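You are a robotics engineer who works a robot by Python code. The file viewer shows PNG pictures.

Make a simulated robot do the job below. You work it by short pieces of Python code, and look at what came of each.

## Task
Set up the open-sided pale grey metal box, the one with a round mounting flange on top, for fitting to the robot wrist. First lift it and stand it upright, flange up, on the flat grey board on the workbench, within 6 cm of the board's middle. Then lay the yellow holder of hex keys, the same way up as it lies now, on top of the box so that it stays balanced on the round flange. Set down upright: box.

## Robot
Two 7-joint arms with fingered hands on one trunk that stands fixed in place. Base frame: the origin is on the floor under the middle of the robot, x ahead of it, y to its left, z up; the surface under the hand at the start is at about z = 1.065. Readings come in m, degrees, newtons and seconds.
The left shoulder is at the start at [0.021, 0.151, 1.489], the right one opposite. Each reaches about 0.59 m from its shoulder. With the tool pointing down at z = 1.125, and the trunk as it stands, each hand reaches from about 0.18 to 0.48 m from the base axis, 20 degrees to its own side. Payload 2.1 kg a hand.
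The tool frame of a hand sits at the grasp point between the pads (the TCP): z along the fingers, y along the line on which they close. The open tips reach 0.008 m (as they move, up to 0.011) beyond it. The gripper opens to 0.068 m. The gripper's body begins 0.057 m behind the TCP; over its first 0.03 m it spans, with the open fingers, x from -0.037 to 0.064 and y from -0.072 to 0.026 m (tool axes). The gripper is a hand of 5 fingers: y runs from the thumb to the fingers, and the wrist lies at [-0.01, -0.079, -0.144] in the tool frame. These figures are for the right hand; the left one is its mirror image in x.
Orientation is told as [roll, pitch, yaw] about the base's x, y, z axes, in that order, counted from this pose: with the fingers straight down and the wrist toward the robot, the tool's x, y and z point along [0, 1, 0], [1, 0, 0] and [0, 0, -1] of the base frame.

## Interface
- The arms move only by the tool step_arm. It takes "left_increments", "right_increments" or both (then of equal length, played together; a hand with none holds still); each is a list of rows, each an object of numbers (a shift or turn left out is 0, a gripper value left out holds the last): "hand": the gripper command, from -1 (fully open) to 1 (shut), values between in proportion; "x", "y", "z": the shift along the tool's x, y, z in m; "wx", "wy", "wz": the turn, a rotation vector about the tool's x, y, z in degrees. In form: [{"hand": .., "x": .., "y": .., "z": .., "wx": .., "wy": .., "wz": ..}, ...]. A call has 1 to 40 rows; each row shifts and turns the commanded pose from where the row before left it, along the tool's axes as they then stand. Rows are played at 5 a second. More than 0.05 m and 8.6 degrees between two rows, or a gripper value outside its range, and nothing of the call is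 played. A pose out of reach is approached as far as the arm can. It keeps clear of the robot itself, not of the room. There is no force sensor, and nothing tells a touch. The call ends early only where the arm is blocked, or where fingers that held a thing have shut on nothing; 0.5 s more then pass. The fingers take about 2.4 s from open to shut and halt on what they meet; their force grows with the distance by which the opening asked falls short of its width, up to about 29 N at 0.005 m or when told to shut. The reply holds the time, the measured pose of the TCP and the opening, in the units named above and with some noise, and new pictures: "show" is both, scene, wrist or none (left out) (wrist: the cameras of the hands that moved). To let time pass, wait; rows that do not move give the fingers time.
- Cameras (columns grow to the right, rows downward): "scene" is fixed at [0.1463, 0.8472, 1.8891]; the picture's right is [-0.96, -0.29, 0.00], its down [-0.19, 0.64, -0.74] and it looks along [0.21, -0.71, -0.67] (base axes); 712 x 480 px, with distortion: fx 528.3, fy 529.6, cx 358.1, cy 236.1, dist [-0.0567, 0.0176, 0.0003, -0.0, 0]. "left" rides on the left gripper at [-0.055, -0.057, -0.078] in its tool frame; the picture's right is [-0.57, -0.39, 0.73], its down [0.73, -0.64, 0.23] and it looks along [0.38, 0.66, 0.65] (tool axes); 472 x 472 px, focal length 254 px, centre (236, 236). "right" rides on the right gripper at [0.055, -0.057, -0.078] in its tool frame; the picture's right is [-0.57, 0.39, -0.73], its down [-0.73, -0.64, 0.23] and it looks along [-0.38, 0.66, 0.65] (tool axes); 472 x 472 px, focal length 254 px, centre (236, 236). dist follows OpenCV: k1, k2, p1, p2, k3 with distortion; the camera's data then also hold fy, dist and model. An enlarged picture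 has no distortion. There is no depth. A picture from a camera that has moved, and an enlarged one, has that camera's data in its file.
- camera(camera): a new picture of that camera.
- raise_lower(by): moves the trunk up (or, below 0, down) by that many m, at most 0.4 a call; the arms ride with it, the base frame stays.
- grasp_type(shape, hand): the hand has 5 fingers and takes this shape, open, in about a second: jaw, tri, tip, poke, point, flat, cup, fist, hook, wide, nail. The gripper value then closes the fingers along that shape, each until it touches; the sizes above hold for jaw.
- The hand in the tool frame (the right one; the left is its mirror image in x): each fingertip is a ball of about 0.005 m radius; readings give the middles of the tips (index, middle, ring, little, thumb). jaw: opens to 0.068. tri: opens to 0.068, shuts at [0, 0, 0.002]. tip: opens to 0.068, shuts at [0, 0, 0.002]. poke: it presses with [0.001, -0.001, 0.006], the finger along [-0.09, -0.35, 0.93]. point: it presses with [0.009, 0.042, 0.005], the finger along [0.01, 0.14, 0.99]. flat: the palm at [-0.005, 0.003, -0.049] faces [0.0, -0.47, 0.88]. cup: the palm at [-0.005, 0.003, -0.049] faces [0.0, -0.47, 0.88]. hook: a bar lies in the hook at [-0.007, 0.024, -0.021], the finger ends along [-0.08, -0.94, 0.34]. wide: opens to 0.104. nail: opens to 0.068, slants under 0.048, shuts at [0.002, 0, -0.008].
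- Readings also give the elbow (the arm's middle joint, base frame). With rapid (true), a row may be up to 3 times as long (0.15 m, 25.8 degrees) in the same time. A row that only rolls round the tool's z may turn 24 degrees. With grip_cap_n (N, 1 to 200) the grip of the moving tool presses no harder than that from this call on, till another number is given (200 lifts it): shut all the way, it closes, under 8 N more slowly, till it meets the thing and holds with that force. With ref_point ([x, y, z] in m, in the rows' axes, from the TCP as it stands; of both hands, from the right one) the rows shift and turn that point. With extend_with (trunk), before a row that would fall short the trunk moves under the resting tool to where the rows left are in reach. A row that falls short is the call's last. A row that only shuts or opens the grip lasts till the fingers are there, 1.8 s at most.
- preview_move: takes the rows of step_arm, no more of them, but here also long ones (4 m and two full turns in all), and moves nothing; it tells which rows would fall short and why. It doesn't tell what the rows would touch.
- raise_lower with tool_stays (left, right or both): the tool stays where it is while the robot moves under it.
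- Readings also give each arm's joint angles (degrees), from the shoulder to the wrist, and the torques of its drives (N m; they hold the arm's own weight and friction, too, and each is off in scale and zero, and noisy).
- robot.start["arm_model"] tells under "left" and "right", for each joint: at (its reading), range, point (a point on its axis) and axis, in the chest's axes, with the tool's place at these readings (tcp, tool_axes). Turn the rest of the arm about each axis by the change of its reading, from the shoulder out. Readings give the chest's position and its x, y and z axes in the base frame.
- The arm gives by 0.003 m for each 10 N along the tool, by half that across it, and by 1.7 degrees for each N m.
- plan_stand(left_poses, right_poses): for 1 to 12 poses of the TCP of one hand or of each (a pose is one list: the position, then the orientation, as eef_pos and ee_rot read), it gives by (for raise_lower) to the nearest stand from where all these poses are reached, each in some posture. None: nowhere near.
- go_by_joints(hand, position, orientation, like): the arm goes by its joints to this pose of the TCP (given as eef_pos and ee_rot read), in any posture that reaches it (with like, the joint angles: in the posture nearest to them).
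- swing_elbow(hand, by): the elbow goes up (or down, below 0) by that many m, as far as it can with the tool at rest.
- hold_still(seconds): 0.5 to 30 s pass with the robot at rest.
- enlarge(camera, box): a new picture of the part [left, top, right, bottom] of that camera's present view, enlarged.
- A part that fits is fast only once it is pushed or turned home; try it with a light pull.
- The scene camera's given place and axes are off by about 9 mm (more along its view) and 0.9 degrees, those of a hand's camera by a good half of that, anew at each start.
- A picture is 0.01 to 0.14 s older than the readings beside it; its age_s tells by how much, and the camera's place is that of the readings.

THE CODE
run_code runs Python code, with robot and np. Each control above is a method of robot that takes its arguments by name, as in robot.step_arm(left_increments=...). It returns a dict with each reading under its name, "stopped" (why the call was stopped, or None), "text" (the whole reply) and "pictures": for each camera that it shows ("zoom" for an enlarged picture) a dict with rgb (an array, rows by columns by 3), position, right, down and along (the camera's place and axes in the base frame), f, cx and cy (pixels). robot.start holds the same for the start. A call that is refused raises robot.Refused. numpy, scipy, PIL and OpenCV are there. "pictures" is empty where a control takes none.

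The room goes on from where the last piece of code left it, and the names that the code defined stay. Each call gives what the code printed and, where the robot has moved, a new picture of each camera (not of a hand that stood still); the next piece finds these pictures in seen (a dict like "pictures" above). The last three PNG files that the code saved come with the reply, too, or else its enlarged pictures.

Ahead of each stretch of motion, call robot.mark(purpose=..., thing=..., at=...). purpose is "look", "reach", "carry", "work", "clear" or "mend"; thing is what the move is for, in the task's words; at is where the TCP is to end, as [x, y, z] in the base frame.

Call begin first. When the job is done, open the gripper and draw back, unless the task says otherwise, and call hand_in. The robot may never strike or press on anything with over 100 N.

Request:
begin()

```text
The code runs in /workdir/runs/start0.
time: 0.0
left_eef_pos: [0.264, 0.3131, 1.5424]
left_ee_rot: [0.0, 0.1, -0.1]
left_finger_gap: 0.0677
left_shape: jaw
left_fingertips: [[-0.004, 0.0381, 0.0018], [0.0077, 0.0394, 0.003], [0.018, 0.0395, -0.0004], [0.028, 0.0371, -0.0123], [-0.0003, -0.0391, 0.0003]]
left_joint angles: [20.7, 110.2, 16.4, 101.3, 108.8, -85.1, 16.2]
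left_joint torques: [1.79, 4.55, 1.75, -0.18, -0.02, 0.24, 0.02]
left_elbow: [0.0143, 0.3504, 1.5718]
right_eef_pos: [0.3289, 0.0105, 1.5169]
right_ee_rot: [0.0, -0.1, -0.2]
right_finger_gap: 0.0677
right_shape: jaw
right_fingertips: [[0.0033, 0.0381, 0.0025], [-0.0067, 0.039, 0.0031], [-0.0179, 0.0395, 0.0], [-0.0278, 0.0374, -0.0113], [-0.0004, -0.0394, 0.0014]]
right_joint angles: [118.4, 16.9, -78.6, 95.5, -97.7, 99.5, -102.7]
right_joint torques: [4.94, 0.5, 2.05, -0.49, -0.17, 0.01, 0.02]
right_elbow: [0.2122, -0.1937, 1.5969]
trunk travel left (down, up): [-0.727, 0.176]
chest position: [0.0051, 0.0018, 1.4882]
chest axes: [[1.0, -0.0002, -0.0059], [0.0002, 1.0, -0.0018], [0.0059, 0.0018, 1.0]]
at 0 s; pictures: scene, right, left
```

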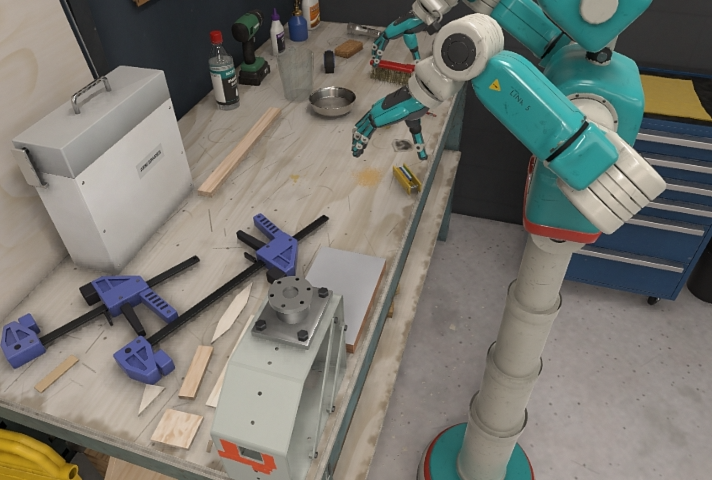

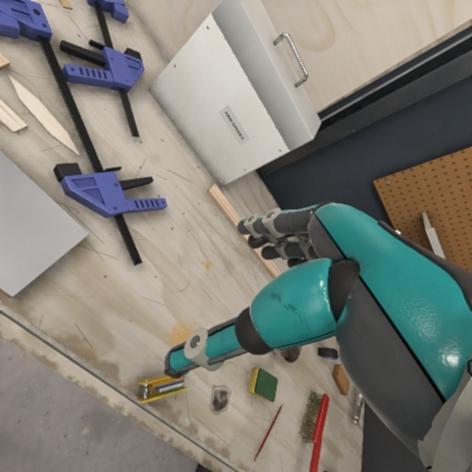

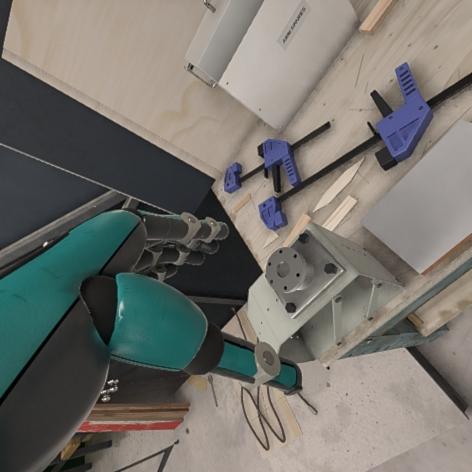

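```python
from PIL import Image
import json
print(robot.start.keys())
for k,v in robot.start['pictures'].items():
    print(k,{a:b for a,b in v.items() if a!='rgb'})
print(robot.start['arm_model'])
S0=robot.start['pictures']
Z={}
def zoom(name,cam,box):
    r=robot.enlarge(camera=cam,box=box)
    p=r['pictures']['zoom']; Z[name]=p
    Image.fromarray(p['rgb']).save(name+'.png'); print(name,p['rgb'].shape,{a:b for a,b in p.items() if a!='rgb'})
    return p
zoom('s_box','scene',[180,240,420,480])
zoom('s_hold','scene',[365,140,445,220])
zoom('l_box','left',[230,190,430,390])
```

```text
dict_keys(['stopped', 'text', 'time', 'left_eef_pos', 'left_ee_rot', 'left_finger_gap', 'left_shape', 'left_fingertips', 'left_joint angles', 'left_joint torques', 'left_elbow', 'right_eef_pos', 'right_ee_rot', 'right_finger_gap', 'right_shape', 'right_fingertips', 'right_joint angles', 'right_joint torques', 'right_elbow', 'trunk travel left (down, up)', 'chest position', 'chest axes', 'pictures', 'arm_model'])
scene {'position': array([0.1463, 0.8472, 1.8891]), 'right': array([-0.9583, -0.2857,  0.    ]), 'down': array([-0.1908,  0.6399, -0.7444]), 'along': array([ 0.2127, -0.7134, -0.6677]), 'f': 528.3, 'cx': 358.1, 'cy': 236.1, 'fy': 529.6, 'dist': array([-0.0567,  0.0176,  0.0003, -0.    ,  0.    ]), 'model': 'radial', 'age_s': 0.094}
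right {'position': array([0.272 , 0.0673, 1.5943]), 'right': array([ 0.3857, -0.5672,  0.7276]), 'down': array([-0.6413, -0.7319, -0.2306]), 'along': array([ 0.6633, -0.3777, -0.646 ]), 'f': 254.2, 'cx': 236.0, 'cy': 236.0, 'age_s': 0.096}
left {'position': array([0.2066, 0.2565, 1.6219]), 'right': array([-0.3884, -0.566 , -0.7272]), 'down': array([-0.6405,  0.7332, -0.2285]), 'along': array([ 0.6626,  0.377 , -0.6473]), 'f': 254.2, 'cx': 236.0, 'cy': 236.0, 'age_s': 0.096}
{'left': {'at': [20.68, 110.24, 16.38, 101.28, 108.77, -85.14, 16.21], 'range': [[-66.0, 170.0], [-23.0, 147.0], [-147.0, 147.0], [2.0, 144.0], [-164.0, 164.0], [-115.0, 115.0], [-172.0, 172.0]], 'point': [[0.0156, 0.0891, 0.0004], [0.0156, 0.1482, 0.0005], [0.0076, 0.2097, 0.0218], [0.0091, 0.3505, 0.0864], [0.0623, 0.3553, 0.1306], [0.1735, 0.3169, 0.201], [0.2069, 0.317, 0.1573]], 'axis': [[0.0, -1.0, -0.0018], [0.9345, -0.0006, 0.3559], [0.1231, -0.9377, -0.325], [0.584, 0.3333, -0.7402], [-0.811, 0.2801, -0.5137], [-0.2221, -0.9596, -0.1726], [-0.608, -0.0021, 0.7939]], 'slides': [False, False, False, False, False, False, False], 'tcp': [0.2538, 0.3074, 0.0577], 'tool_axes': [[0.0005, 1.0, 0.003], [1.0, -0.0005, 0.0078], [0.0078, 0.003, -1.0]]}, 'right': {'at': [118.44, 16.9, -78.6, 95.55, -97.68, 99.47, -102.72], 'range': [[-66.0, 170.0], [-23.0, 147.0], [-147.0, 147.0], [2.0, 144.0], [-164.0, 164.0], [-115.0, 115.0], [-172.0, 172.0]], 'point': [[0.0156, -0.0943, 0.0001], [0.0156, -0.1535, 0.0], [0.0707, -0.1726, 0.03], [0.203, -0.1934, 0.1078], [0.2294, -0.1364, 0.1373], [0.2395, -0.0047, 0.1737], [0.2729, -0.0046, 0.1301]], 'axis': [[0.0, -1.0, -0.0018], [0.4788, 0.0016, -0.8779], [0.84, -0.2916, 0.4576], [-0.5198, -0.1905, 0.8328], [0.0737, 0.9612, 0.2659], [-0.774, 0.2232, -0.5925], [0.6081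, 0.0017, -0.7938]], 'slides': [False, False, False, False, False, False, False], 'tcp': [0.3199, 0.0056, 0.0305], 'tool_axes': [[0.0014, 1.0, 0.0032], [1.0, -0.0014, 0.0079], [0.0079, 0.0032, -1.0]]}}
s_box (481, 712, 3) {'position': array([0.1463, 0.8472, 1.8891]), 'right': array([-0.9583, -0.2857,  0.    ]), 'down': array([-0.1908,  0.6399, -0.7444]), 'along': array([ 0.2127, -0.7134, -0.6677]), 'f': 1043.7, 'cx': 473.0, 'cy': -7.8, 'age_s': 0.094}
s_hold (481, 712, 3) {'position': array([0.1463, 0.8472, 1.8891]), 'right': array([-0.9583, -0.2857,  0.    ]), 'down': array([-0.1908,  0.6399, -0.7444]), 'along': array([ 0.2127, -0.7134, -0.6677]), 'f': 3169.4, 'cx': 73.6, 'cy': 577.2, 'age_s': 0.094}
l_box (472, 472, 3) {'position': array([0.2066, 0.2565, 1.6219]), 'right': array([-0.3884, -0.566 , -0.7272]), 'down': array([-0.6405,  0.7332, -0.2285]), 'along': array([ 0.6626,  0.377 , -0.6473]), 'f': 599.8, 'cx': 14.2, 'cy': 108.6, 'age_s': 0.096}
at 0 s; pictures: s_box.png, s_hold.png, l_box.png
```

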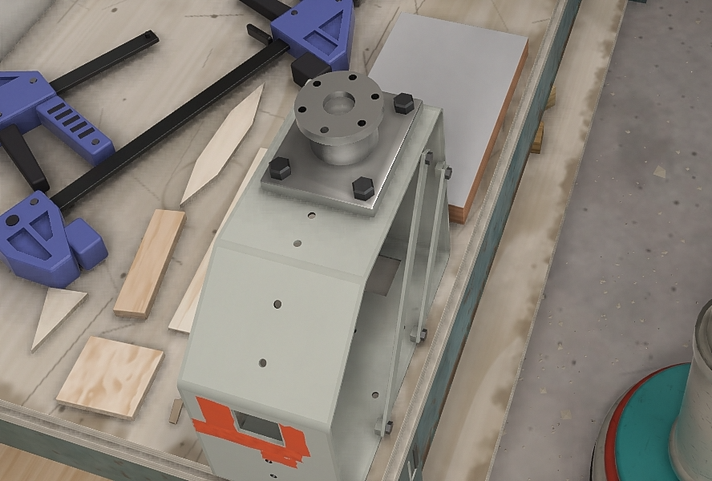

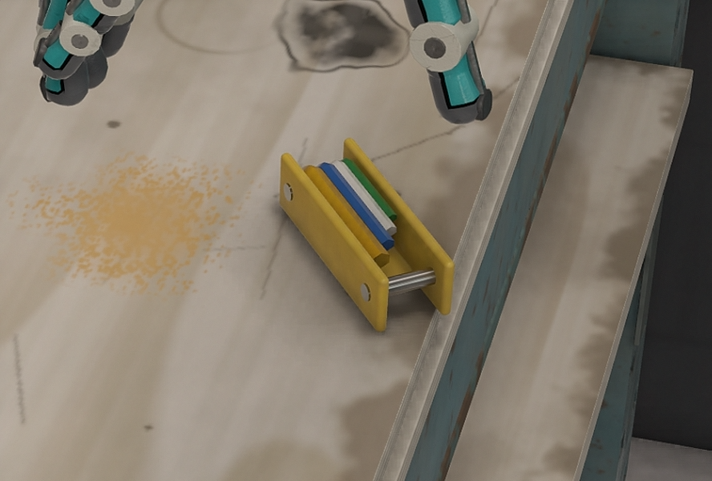

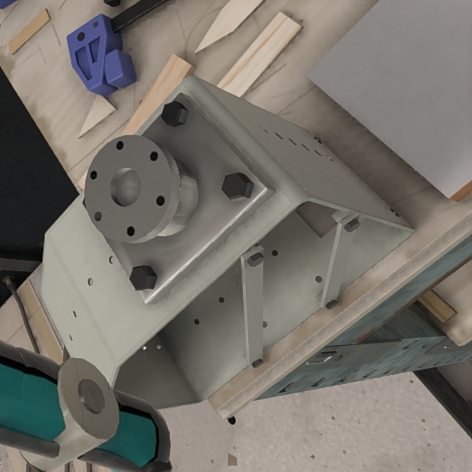

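```python
zoom('s_fl','scene',[240,265,340,355])
zoom('l_fl','left',[255,225,350,320])
zoom('r_hold','right',[122,348,202,428])
```

```text
s_fl (481, 712, 3) {'position': array([0.1463, 0.8472, 1.8891]), 'right': array([-0.9583, -0.2857,  0.    ]), 'down': array([-0.1908,  0.6399, -0.7444]), 'along': array([ 0.2127, -0.7134, -0.6677]), 'f': 2811.4, 'cx': 720.0, 'cy': -153.7, 'age_s': 0.094}
l_fl (472, 472, 3) {'position': array([0.2066, 0.2565, 1.6219]), 'right': array([-0.3884, -0.566 , -0.7272]), 'down': array([-0.6405,  0.7332, -0.2285]), 'along': array([ 0.6626,  0.377 , -0.6473]), 'f': 1262.7, 'cx': -94.4, 'cy': 54.7, 'age_s': 0.096}
r_hold (472, 472, 3) {'position': array([0.272 , 0.0673, 1.5943]), 'right': array([ 0.3857, -0.5672,  0.7276]), 'down': array([-0.6413, -0.7319, -0.2306]), 'along': array([ 0.6633, -0.3777, -0.646 ]), 'f': 1499.5, 'cx': 672.6, 'cy': -660.8, 'age_s': 0.096}
at 0 s; pictures: s_fl.png, l_fl.png, r_hold.png
```

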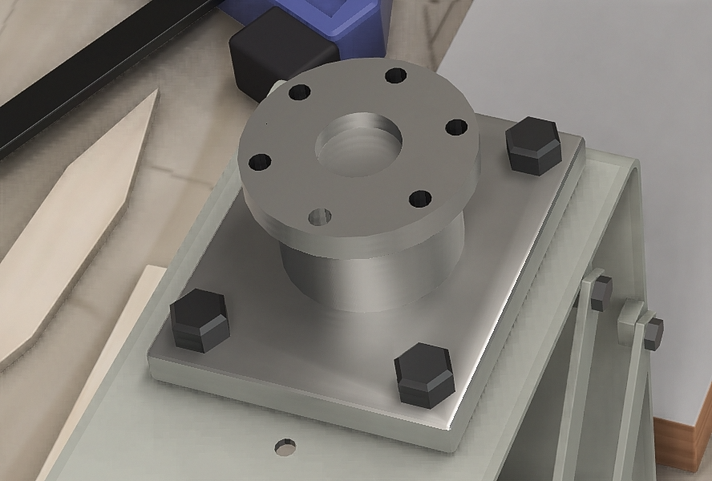

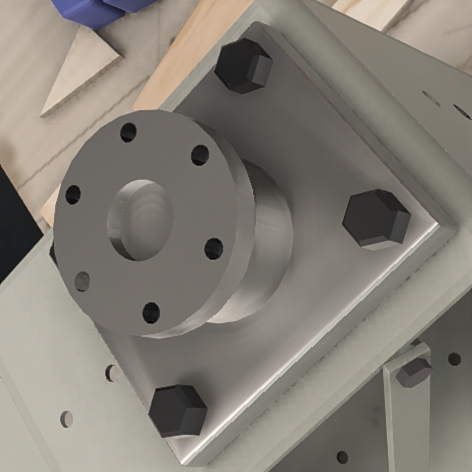

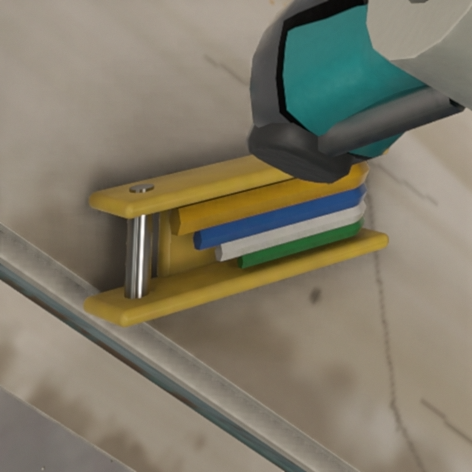

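```python
zoom('s_bd','scene',[280,235,410,365])
zoom('l_bd','left',[312,118,472,278])
zoom('r_bd','right',[0,145,160,305])
```

```text
s_bd (481, 712, 3) {'position': array([0.1463, 0.8472, 1.8891]), 'right': array([-0.9583, -0.2857,  0.    ]), 'down': array([-0.1908,  0.6399, -0.7444]), 'along': array([ 0.2127, -0.7134, -0.6677]), 'f': 1951.4, 'cx': 404.6, 'cy': 4.0, 'age_s': 0.094}
l_bd (472, 472, 3) {'position': array([0.2066, 0.2565, 1.6219]), 'right': array([-0.3884, -0.566 , -0.7272]), 'down': array([-0.6405,  0.7332, -0.2285]), 'along': array([ 0.6626,  0.377 , -0.6473]), 'f': 749.8, 'cx': -224.2, 'cy': 348.1, 'age_s': 0.096}
r_bd (472, 472, 3) {'position': array([0.272 , 0.0673, 1.5943]), 'right': array([ 0.3857, -0.5672,  0.7276]), 'down': array([-0.6413, -0.7319, -0.2306]), 'along': array([ 0.6633, -0.3777, -0.646 ]), 'f': 749.8, 'cx': 696.2, 'cy': 268.4, 'age_s': 0.096}
at 0 s; pictures: s_bd.png, l_bd.png, r_bd.png
```

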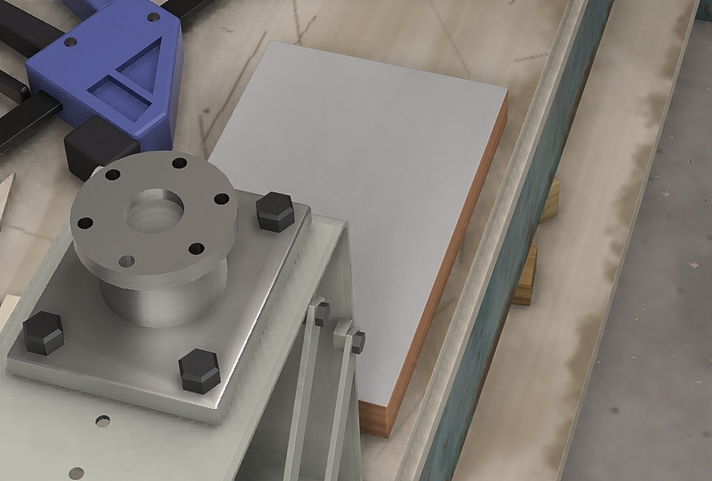

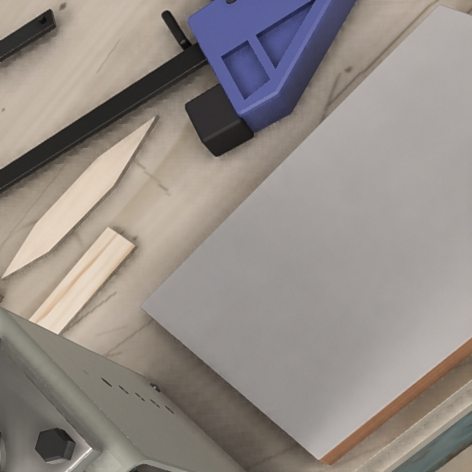

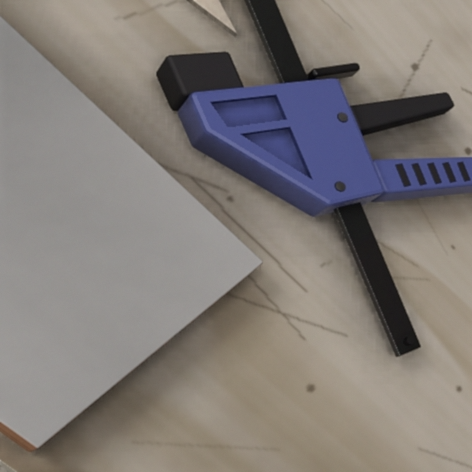

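```python
import cv2
from scipy.spatial.transform import Rotation as Rot
from scipy.optimize import least_squares
def ray(p,uv):
    u,v=uv
    if 'dist' in p and p.get('dist') is not None:
        K=np.array([[p['f'],0,p['cx']],[0,p.get('fy',p['f']),p['cy']],[0,0,1]])
        x,y=cv2.undistortPoints(np.array([[[u,v]]],float),K,np.array(p['dist'],float))[0,0]
    else:
        x=(u-p['cx'])/p['f'];y=(v-p['cy'])/p['f']
    d=x*np.array(p['right'])+y*np.array(p['down'])+np.array(p['along'])
    return np.array(p['position']),d/np.linalg.norm(d)
def onz(p,uv,z):
    o,d=ray(p,uv);return o+d*(z-o[2])/d[2]
def tri(*obs):
    A=np.zeros((3,3));b=np.zeros(3);rs=[]
    for p,uv in obs:
        o,d=ray(p,uv);M=np.eye(3)-np.outer(d,d);A+=M;b+=M@o;rs.append((o,M))
    X=np.linalg.solve(A,b)
    return X,[round(float(np.linalg.norm(M@(X-o))),4) for o,M in rs]
def proj(p,X):
    d=np.array(X)-p['position'];z=d@p['along'];x=d@p['right']/z;y=d@p['down']/z
    if p.get('dist') is not None:
        k=p['dist'];r2=x*x+y*y;s=1+k[0]*r2+k[1]*r2*r2
        x,y=x*s+2*k[2]*x*y,y*s+k[2]*(r2+2*y*y)
    return np.array([p['cx']+p['f']*x,p['cy']+p.get('fy',p['f'])*y])
np.set_printoptions(precision=4,suppress=True)
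OBS={
'h0':[('s_fl',(319.5,216.5)),('l_fl',(82,282))],
'h1':[('s_fl',(420,199)),('l_fl',(151,313))],
'h2':[('s_fl',(456.5,127.5)),('l_fl',(213.5,248.5))],
'h3':[('s_fl',(395.5,75.5)),('l_fl',(200,155))],
'h4':[('s_fl',(299.5,92)),('l_fl',(128.5,132))],
'h5':[('s_fl',(259.5,162)),('l_fl',(73,194.5))],
'pl_nl':[('s_fl',(449,429)),('l_fl',(182,463))],
'pl_nr':[('s_fl',(582,137)),('l_fl',(438,222))],
'bd_fr':[('s_bd',(272,41)),('l_bd',(440,5)),('r_bd',(262,262))],
'bd_nr':[('s_bd',(508,88)),('r_bd',(37,447))],
'bd_nl':[('s_bd',(388,407)),('l_bd',(320,461))],
'cl1':[('s_bd',(70,42)),('r_bd',(342.5,117.5))],
'cl2':[('s_bd',(153,17)),('r_bd',(339.5,186.5))],
'sliver_r':[('s_box',(263,85)),('l_bd',(157,116)),('r_bd',(236,33))],
'sliver_l':[('s_box',(181,204)),('l_bd',(2,279))],
'hold_pin':[('s_hold',(365,292)),('r_hold',(141,188))],
'hole1':[('s_box',(311.5,215.5)),('l_box',(112,260))],
'hole2':[('s_box',(297.5,243.5)),('l_box',(90.5,282))],
'top_nr':[('s_box',(442,109)),('l_box',(303,199))],
}
for k,o in OBS.items():
    print(k,*tri(*[(Z[n],uv) for n,uv in o]))
```

```text
h0 [0.3862 0.4155 1.3291] [0.0027, 0.0027]
h1 [0.3634 0.4024 1.329 ] [0.0028, 0.0028]
h2 [0.3632 0.376  1.3291] [0.0029, 0.0029]
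h3 [0.3859 0.3627 1.3292] [0.0029, 0.0029]
h4 [0.4088 0.3757 1.3292] [0.0029, 0.0029]
h5 [0.409  0.4022 1.3289] [0.0028, 0.0028]
pl_nl [0.3436 0.4419 1.2883] [0.0031, 0.0031]
pl_nr [0.3429 0.336  1.2895] [0.0032, 0.0032]
bd_fr [0.4755 0.0493 1.0935] [0.0086, 0.0041, 0.0059]
bd_nr [0.3292 0.0466 1.0901] [0.0073, 0.0073]
bd_nl [0.3252 0.2896 1.0989] [0.0042, 0.0042]
cl1 [0.5863 0.0873 1.0977] [0.0061, 0.0061]
cl2 [0.5469 0.0535 1.0984] [0.0062, 0.0062]
sliver_r [0.591  0.1732 1.0671] [0.0084, 0.0047, 0.0055]
sliver_l [0.5893 0.3461 1.0784] [0.0048, 0.0048]
hold_pin [ 0.3453 -0.2268  1.08  ] [0.008, 0.008]
hole1 [0.3862 0.4525 1.2776] [0.003, 0.003]
hole2 [0.3862 0.477  1.2775] [0.0029, 0.0029]
top_nr [0.3298 0.3286 1.2757] [0.0038, 0.0038]
at 0 s; pictures: none, as the robot has not moved
```

```python
R0=np.array([[0,1,0],[1,0,0],[0,0,-1.]]).T
def Rof(rpy): return Rot.from_euler('xyz',rpy,degrees=True).as_matrix()@R0
def rpy_of(R): return Rot.from_matrix(R@R0.T).as_euler('xyz',degrees=True)
def tips(r,h):
    return np.array(r[h+'_eef_pos'])+np.array(r[h+'_fingertips'])@Rof(r[h+'_ee_rot']).T
def draw(p,pts,name,col=(255,0,0),rad=3):
    im=np.ascontiguousarray(p['rgb']).copy()
    for X in pts:
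        u=proj(p,X)
        if np.all(np.abs(u)<5000): cv2.circle(im,(int(round(u[0])),int(round(u[1]))),rad,col,1)
    Image.fromarray(im).save(name+'.png')
st=robot.start
p=zoom('s_lh','scene',[345,95,440,175]);draw(p,tips(st,'left'),'s_lh')
p=zoom('s_rh','scene',[360,5,440,85]);draw(p,tips(st,'right'),'s_rh')
draw(S0['left'],tips(st,'left'),'a');draw(S0['right'],tips(st,'right'),'b')
Image.fromarray(np.hstack([np.array(Image.open('a.png')),np.array(Image.open('b.png'))])).resize((1888,944),Image.LANCZOS).save('c.png')
import os;os.remove('a.png');os.remove('b.png')
```

```text
s_lh (481, 712, 3) {'position': array([0.1463, 0.8472, 1.8891]), 'right': array([-0.9583, -0.2857,  0.    ]), 'down': array([-0.1908,  0.6399, -0.7444]), 'along': array([ 0.2127, -0.7134, -0.6677]), 'f': 3156.2, 'cx': 149.1, 'cy': 845.6, 'age_s': 0.094}
s_rh (481, 712, 3) {'position': array([0.1463, 0.8472, 1.8891]), 'right': array([-0.9583, -0.2857,  0.    ]), 'down': array([-0.1908,  0.6399, -0.7444]), 'along': array([ 0.2127, -0.7134, -0.6677]), 'f': 3104.1, 'cx': 106.7, 'cy': 1370.7, 'age_s': 0.094}
at 0 s; pictures: s_lh.png, s_rh.png, c.png
```

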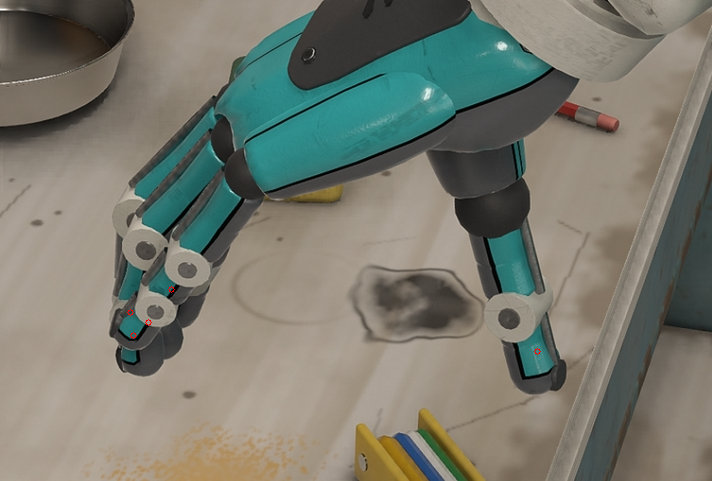

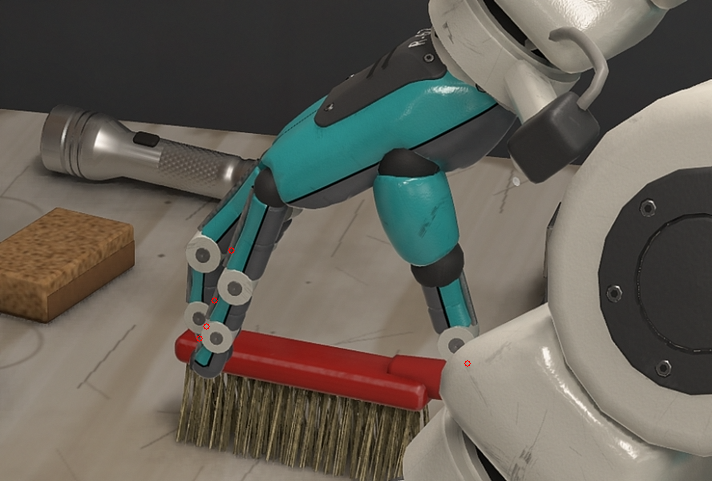

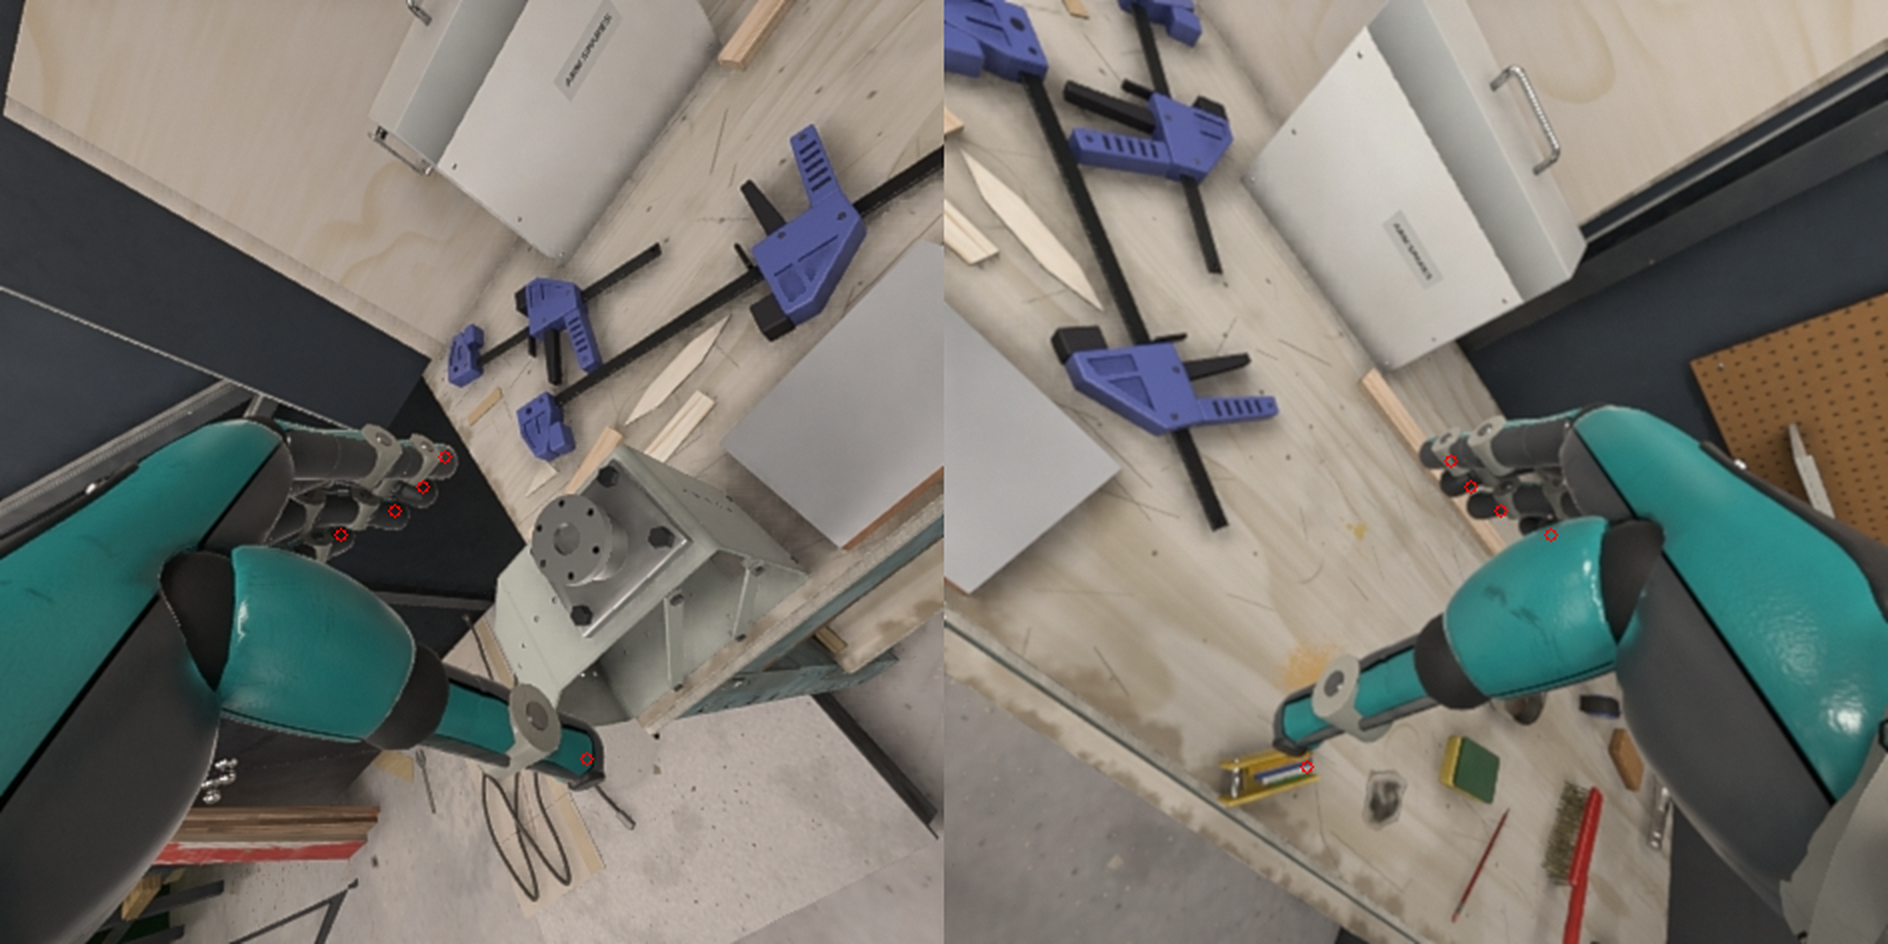

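```python
p=zoom('l_tip','left',[130,200,330,400]);draw(p,tips(st,'left'),'l_tip')
p=zoom('r_tip','right',[140,190,340,390]);draw(p,tips(st,'right'),'r_tip')
Image.fromarray(np.hstack([np.array(Image.open('l_tip.png')),np.array(Image.open('r_tip.png'))])).resize((1888,944),Image.LANCZOS).save('c.png')
os.remove('l_tip.png');os.remove('r_tip.png')
Image.fromarray(S0['scene']['rgb']).resize((1424,960),Image.LANCZOS).save('d.png')
r=robot.camera(camera='left');print(r.keys())
```

```text
l_tip (472, 472, 3) {'position': array([0.2066, 0.2565, 1.6219]), 'right': array([-0.3884, -0.566 , -0.7272]), 'down': array([-0.6405,  0.7332, -0.2285]), 'along': array([ 0.6626,  0.377 , -0.6473]), 'f': 599.8, 'cx': 250.2, 'cy': 85.0, 'age_s': 0.096}
r_tip (472, 472, 3) {'position': array([0.272 , 0.0673, 1.5943]), 'right': array([ 0.3857, -0.5672,  0.7276]), 'down': array([-0.6413, -0.7319, -0.2306]), 'along': array([ 0.6633, -0.3777, -0.646 ]), 'f': 599.8, 'cx': 226.6, 'cy': 108.6, 'age_s': 0.096}
dict_keys(['stopped', 'text', 'taken', 'pictures'])
at 0 s; pictures: c.png, d.png
```

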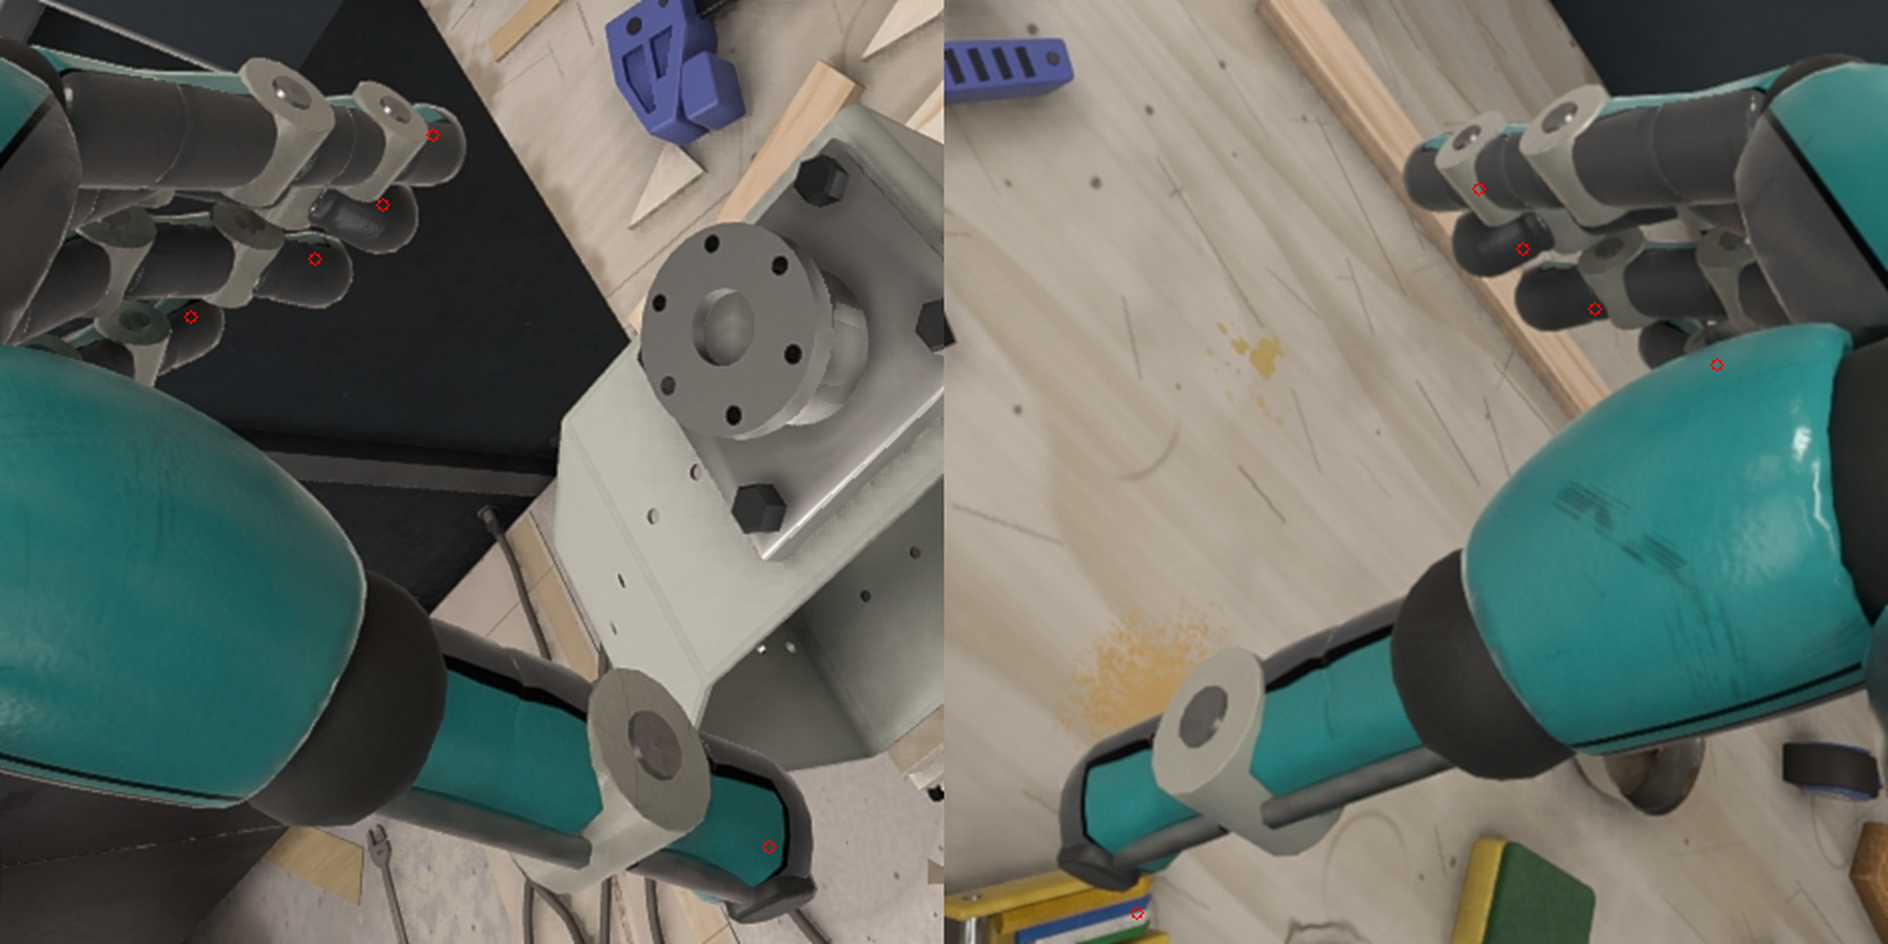

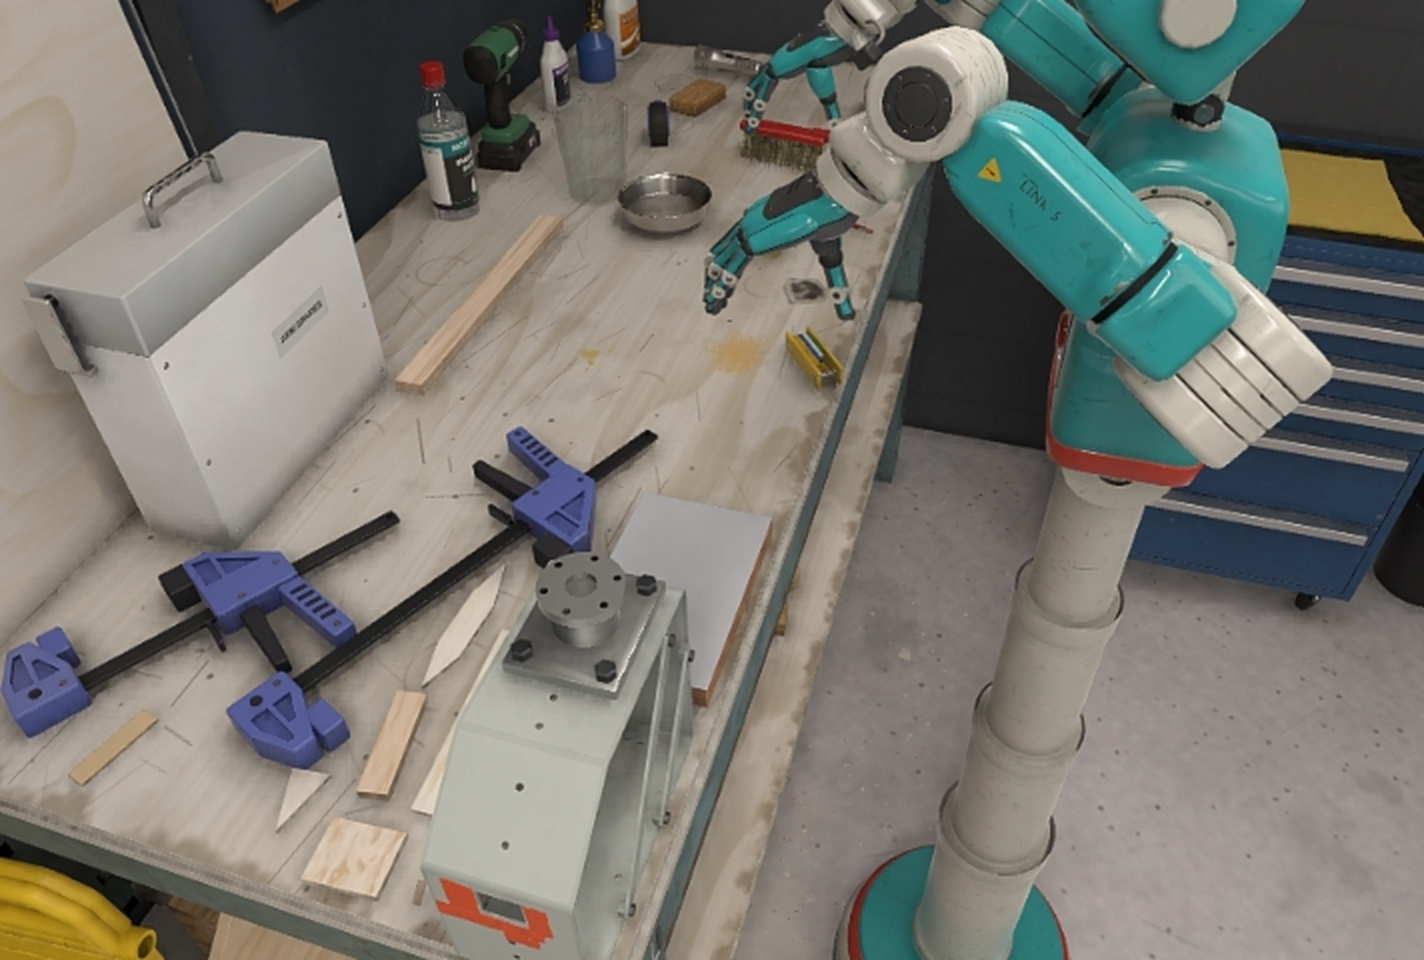

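```python
Z['S']=S0['scene'];Z['L']=S0['left'];Z['R']=S0['right']
camof=lambda n:{'s':0,'l':1,'r':2}[n[0].lower()]
def corr(p,c):
    B=np.array([p['right'],p['down'],p['along']]).T
    U,_,Vt=np.linalg.svd(B);B=U@Vt
    q=dict(p);q['position']=np.array(p['position'])+B@c[:3]
    B2=B@Rot.from_rotvec(c[3:]).as_matrix()
    q['right'],q['down'],q['along']=B2.T
    return q
L=lambda x,y:('l_tip',(x/2,y/2));Rr=lambda x,y:('r_tip',((x-944)/2,y/2))
nom=np.array([[0.0037,0.0381,0.002],[-0.007,0.039,0.003],[-0.018,0.0393,0],[-0.028,0.0375,-0.0122],[0,-0.039,0.001]])
def hw(h,X):
    X=np.array(X)*([-1,1,1] if h=='left' else [1,1,1])
    return np.array(st[h+'_eef_pos'])+Rof(st[h+'_ee_rot'])@X
KN=[('left',0,L(428,147)),('left',1,L(380,216)),('left',2,L(314,270)),('left',3,L(187,325)),('left',4,L(755,835)),
('right',0,Rr(1440,176)),('right',1,Rr(1487,243)),('right',2,Rr(1550,297)),('right',3,Rr(1673,350)),('right',4,Rr(1117,812)),
('left',4,('s_lh',(535,372))),('left',2,('s_lh',(141,355))),('left',1,('s_lh',(163,341))),('right',0,('s_rh',(208,360)))]
HF={'pip':[('left',L(290,93)),('right',Rr(1559,117)),('right',('s_rh',(235,289)))],
'dip':[('left',L(394,109)),('right',Rr(1467,137)),('right',('s_rh',(217,338)))],
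'th':[('left',L(655,744)),('right',Rr(1203,716)),('right',('s_rh',(456,345)))]}
OBS['barend']=[('s_box',(150,37)),('l_bd',(47,19)),('R',((1215-944)/2,266/2))]
OBS['case_screw']=[('S',(104.5,231)),('L',(260,109.5)),('R',((1294-944)/2,66))]
OBS['case_screw2']=[('S',(83,183)),('L',(227,83)),('R',((1360-944)/2,28))]
OBS['case_screw3']=[('S',(169.5,107.5)),('R',((1505-944)/2,150.5))]
OBS['paint']=[('S',(296,178)),('r_tip',((1266-944)/2,357/2))]
def BA():
    keys=list(OBS);hk=list(HF)
    x0=np.concatenate([np.zeros(18)]+[tri(*[(Z[n],uv) for n,uv in OBS[k]])[0] for k in keys]+[[0.01,0.04,-0.02],[0.01,0.04,-0.01],[0.007,-0.035,-0.012]])
    def res(x):
        C=x[:18].reshape(3,6);P=x[18:18+3*len(keys)].reshape(-1,3);H=x[18+3*len(keys):].reshape(-1,3)
        Q={n:corr(Z[n],C[camof(n)]) for n in Z}
        r=[]
        for k,X in zip(keys,P):
            for n,uv in OBS[k]: r+=list((proj(Q[n],X)-uv)/(1.0 if n in 'SLR' else 1.5))
        for h,i,(n,uv) in KN: r+=list((proj(Q[n],hw(h,nom[i]))-uv)/(5 if i==4 else 3.5))
        for k,X in zip(hk,H):
            for h,(n,uv) in HF[k]: r+=list((proj(Q[n],hw(h,X))-uv)/2.5)
        for c,s in zip(C,[1,.6,.6]): r+=list(c[:3]/(0.006*s))+list(c[3:]/np.radians(0.6*s))
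        D=dict(zip(keys,P))
        r+=[(D['bd_fr'][2]-D['bd_nr'][2])/.0005,(D['bd_nl'][2]-D['bd_nr'][2])/.0005,(D['pl_nl'][2]-D['pl_nr'][2])/.0007,(D['paint'][2]-1.065)/.003]
        return np.array(r)
    s=least_squares(res,x0,x_scale=0.01)
    print('rms',np.sqrt(np.mean(s.fun**2)),np.abs(s.fun).max())
    return s.x[:18].reshape(3,6),dict(zip(keys+hk,s.x[18:].reshape(-1,3))),s
C,PT,s=BA()
print(C[:,:3],np.degrees(C[:,3:]))
for k,v in PT.items():print(k,v)
```

```text
rms 0.4156730413360797 2.8019414013378854
[[ 0.0043  0.0011 -0.0065]
 [ 0.0007 -0.0015 -0.0031]
 [ 0.0041  0.0007 -0.0101]] [[ 0.3426 -0.5724  0.2218]
 [ 0.0216  0.1265  0.0182]
 [-0.1706 -0.1384 -0.0259]]
h0 [0.3893 0.4139 1.328 ]
h1 [0.3662 0.4007 1.328 ]
h2 [0.3661 0.3739 1.3282]
h3 [0.3892 0.3604 1.3281]
h4 [0.4124 0.3736 1.3279]
h5 [0.4126 0.4004 1.3277]
pl_nl [0.346  0.4405 1.2873]
pl_nr [0.3458 0.3334 1.2878]
bd_fr [0.4761 0.0481 1.0963]
bd_nr [0.3293 0.0479 1.0963]
bd_nl [0.3285 0.2863 1.0963]
cl1 [0.5898 0.0877 1.1007]
cl2 [0.5501 0.0535 1.1013]
sliver_r [0.5929 0.1724 1.0688]
sliver_l [0.5979 0.3429 1.0728]
hold_pin [ 0.3459 -0.2269  1.0866]
hole1 [0.3894 0.4513 1.2759]
hole2 [0.3894 0.476  1.2758]
top_nr [0.3325 0.3259 1.2746]
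barend [0.7375 0.154  1.0852]
case_screw [0.8899 0.2223 1.1854]
case_screw2 [0.8923 0.2229 1.308 ]
case_screw3 [ 0.8917 -0.0854  1.3099]
paint [ 0.6517 -0.2179  1.0661]
pip [ 0.0105  0.0294 -0.0231]
dip [ 0.0093  0.0348 -0.0076]
th [ 0.0067 -0.0341 -0.0125]
at 0 s; pictures: none, as the robot has not moved
```

```python
def Q(n): return corr(Z[n],C[camof(n)])
fc=np.mean([PT['h%d'%i] for i in range(6)],0);print('flange',fc)
for uv in [(239,150),(479,140),(365,58),(350,237)]: print('s rim',np.linalg.norm(onz(Q('s_fl'),uv,fc[2])-fc))
for uv in [(53,215),(236,228),(143,110),(145,337)]: print('l rim',np.linalg.norm(onz(Q('l_fl'),uv,fc[2])-fc))
print('bd_fl',onz(Q('l_bd'),(142,306),1.0963))
print('box bottom near right',onz(Q('l_box'),(414,230),1.068))
print('box bottom near left',onz(Q('l_box'),(205,401),1.068))
print('top far right',onz(Q('l_box'),(189,77),1.275))
print('top bend',onz(Q('s_box'),(217,238),1.2758),onz(Q('s_box'),(367,277),1.2758))
print('slope end near',tri((Q('s_box'),(330,425)),(Q('l_tip'),(700/2,722/2))))
print('slope end far',tri((Q('s_box'),(179,385)),(Q('l_tip'),(555/2,540/2))))
print('bolt low1',tri((Q('s_box'),(387,428)),(Q('l_box'),(257,363))))
print('bolt low2',tri((Q('s_box'),(423,334)),(Q('l_box'),(331,305))))
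print('bolt up1',tri((Q('s_box'),(429,158)),(Q('l_box'),(255,259))))
print('bolt up2',tri((Q('s_box'),(448,173)),(Q('l_box'),(351,223))))
print('boltheads',tri((Q('s_fl'),(424,363)),(Q('l_fl'),(173,411))),tri((Q('s_fl'),(533,134)),(Q('l_fl'),(369,216))))
def circ(c,r,z,n=48): return [[c[0]+r*np.cos(t),c[1]+r*np.sin(t),z] for t in np.linspace(0,2*np.pi,n,endpoint=False)]
pts=circ(fc,.0335,fc[2])+circ(fc,.0335,fc[2]-.009)+circ(fc,.0265,1.2875)
draw(Q('s_fl'),pts,'o1',rad=1);draw(Q('l_fl'),pts,'o2',rad=1)
zoom('l_in','left',[270,250,420,400])
Image.open('l_in.png').resize((944,944),Image.LANCZOS).save('l_in.png')
```

```text
flange [0.3893 0.3872 1.328 ]
s rim 0.03229375378907385
s rim 0.03254038402920792
s rim 0.03264341540370396
s rim 0.03263736997701725
l rim 0.03264951150107514
l rim 0.03224132303812953
l rim 0.032424804625618205
l rim 0.033126302137305545
bd_fl [0.4754 0.2845 1.0963]
box bottom near right [0.3336 0.3228 1.068 ]
box bottom near left [0.3318 0.5638 1.068 ]
top far right [0.4444 0.3244 1.275 ]
top bend [0.4458 0.4879 1.2758] [0.3327 0.4875 1.2758]
slope end near (array([0.3464, 0.5558, 1.1954]), [0.0066, 0.0066])
slope end far (array([0.4471, 0.5676, 1.2133]), [0.0015, 0.0015])
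bolt low1 (array([0.3285, 0.4953, 1.0749]), [0.0005, 0.0005])
bolt low2 (array([0.3271, 0.4099, 1.0778]), [0.0004, 0.0004])
bolt up1 (array([0.3276, 0.3718, 1.269 ]), [0.0002, 0.0002])
bolt up2 (array([0.3281, 0.3297, 1.2004]), [0.0005, 0.0005])
boltheads (array([0.3564, 0.4287, 1.296 ]), [0.0004, 0.0004]) (array([0.3563, 0.3441, 1.2973]), [0.0001, 0.0001])
l_in (472, 472, 3) {'position': array([0.2066, 0.2565, 1.6219]), 'right': array([-0.3884, -0.566 , -0.7272]), 'down': array([-0.6405,  0.7332, -0.2285]), 'along': array([ 0.6626,  0.377 , -0.6473]), 'f': 799.7, 'cx': -107.0, 'cy': -44.1, 'age_s': 0.096}
at 0 s; pictures: o1.png, o2.png, l_in.png
```

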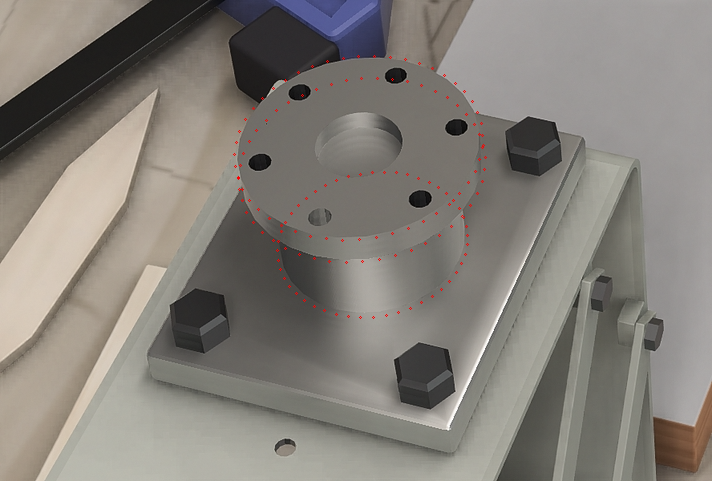

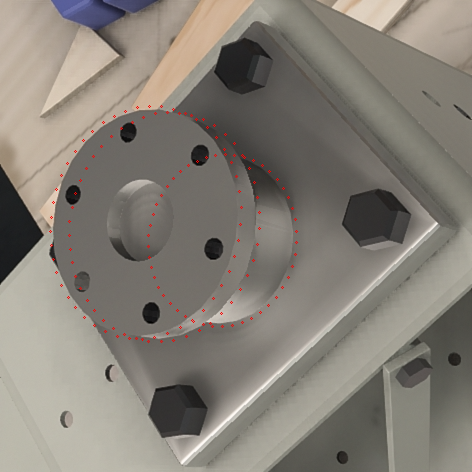

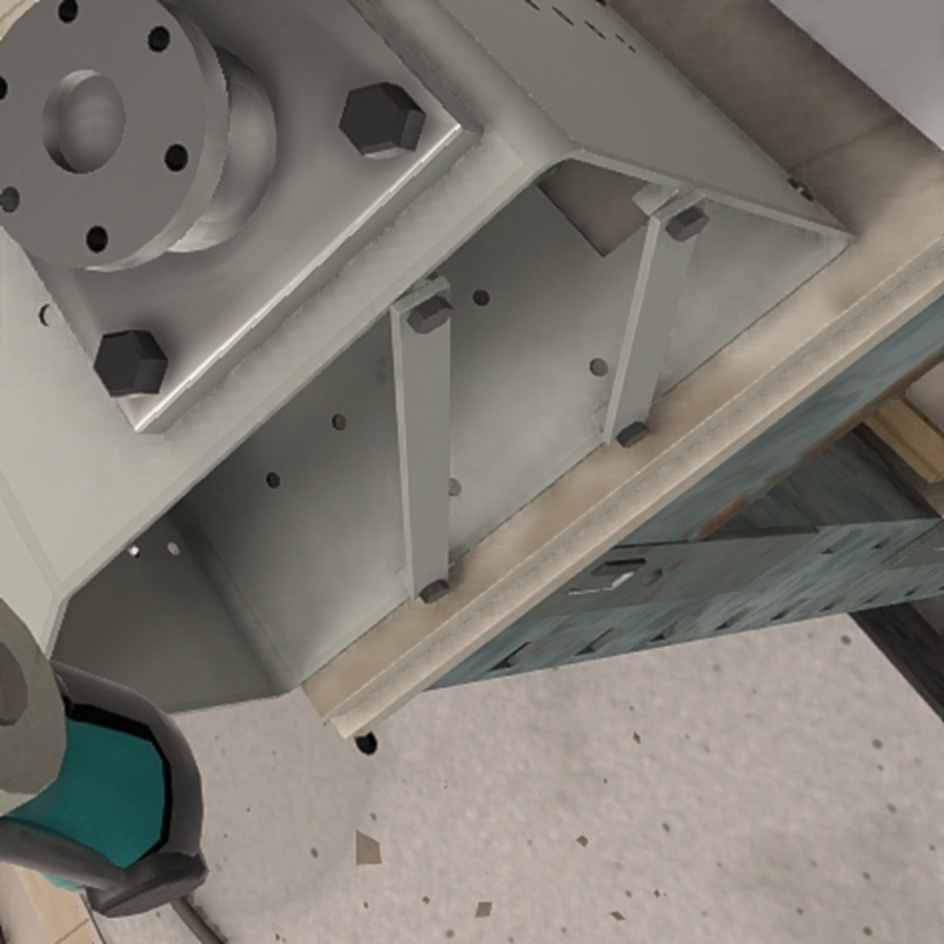

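```python
def ontool(n,uv,h,x,r=st):
    o,d=ray(Q(n),uv);R=Rof(r[h+'_ee_rot']);o=R.T@(o-np.array(r[h+'_eef_pos']));d=R.T@d
    return o+d*(x-o[0])/d[0]
for nm,uv,x in [('idx mcp',(272,187),.006),('th mcp',(438,262),.001),('th cmc',(407,172),.003),('th meta in',(376,205),.003),('th meta out',(452,200),.003),('palm',(330,205),.005),('palm2',(372,187),.005)]:
    print(nm,ontool('s_rh',uv,'right',x))
def tt(h,*obs):
    X,e=tri(*[(Q(n),uv) for n,uv in obs]);return Rof(st[h+'_ee_rot']).T@(X-np.array(st[h+'_eef_pos'])),e
print('th mcp',tt('right',('s_rh',(438,262)),Rr(1500,665)))
print('idx mcp',tt('right',('s_rh',(272,187)),Rr(1815,135)))
# holder
for nm,a,b in [('nearL top',(386,282),(130,213)),('nearR top',(451,263),(126,322)),('farR top',(349,139),(388,240)),('nearL bot',(383,331),(91,199)),('nearR bot',(446,315),(86,304))]:
    print(nm,tri((Q('s_hold'),a),(Q('r_hold'),b)))
AM=st['arm_model']
def fk(h,q,chest=None):
    m=AM[h];R=np.eye(3);t=np.zeros(3);P=[]
    for a,p,ax,qi in zip(m['at'],m['point'],m['axis'],q):
        p=np.array(p);P.append(R@p+t)
        Ri=Rot.from_rotvec(np.array(ax)/np.linalg.norm(ax)*np.radians(qi-a)).as_matrix()
        t=t+R@(p-Ri@p);R=R@Ri
    c=np.array(st['chest position']) if chest is None else chest;A=np.array(st['chest axes']).T
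    return c+A@(R@np.array(m['tcp'])+t),A@R@np.array(m['tool_axes']).T,c+np.array(P)@A.T
print(fk('left',st['left_joint angles']))
print(robot.plan_stand(left_poses=[[0.29,0.428,1.28,0,-90,0],[0.378,0.428,1.28,0,-90,0],[0.378,0.428,1.35,0,-90,0],[0.391,0.15,1.35,0,-90,0],[0.391,0.15,1.31,0,-90,0],[0.30,0.15,1.31,0,-90,0]])['text'])
```

```text
idx mcp [ 0.006   0.0205 -0.0509]
th mcp [ 0.001  -0.0263 -0.0331]
th cmc [ 0.003  -0.0166 -0.0577]
th meta in [ 0.003  -0.0084 -0.0478]
th meta out [ 0.003  -0.0295 -0.0514]
palm [ 0.005   0.0041 -0.0473]
palm2 [ 0.005  -0.0075 -0.0534]
th mcp (array([ 0.0023, -0.0266, -0.0336]), [0.0001, 0.0001])
idx mcp (array([ 0.0058,  0.0205, -0.05  ]), [0.0008, 0.0008])
nearL top (array([ 0.3367, -0.2224,  1.097 ]), [0.0003, 0.0003])
nearR top (array([ 0.3127, -0.2408,  1.0989]), [0.0002, 0.0002])
farR top (array([ 0.3755, -0.319 ,  1.0999]), [0.0003, 0.0003])
nearL bot (array([ 0.3367, -0.221 ,  1.0722]), [0.0006, 0.0006])
nearR bot (array([ 0.3131, -0.2409,  1.0713]), [0.0003, 0.0003])
(array([0.2594, 0.309 , 1.5439]), array([[ 0.0019,  1.    ,  0.003 ],
       [ 1.    , -0.0018,  0.0003],
       [ 0.0003,  0.003 , -1.    ]]), array([[0.0207, 0.0909, 1.4883],
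       [0.0207, 0.15  , 1.4883],
       [0.0129, 0.2116, 1.5095],
       [0.0148, 0.3525, 1.5738],
       [0.0682, 0.3574, 1.6177],
       [0.1798, 0.319 , 1.6876],
       [0.213 , 0.319 , 1.6437]]))
by: -0.4
at 0 s; pictures: scene
```

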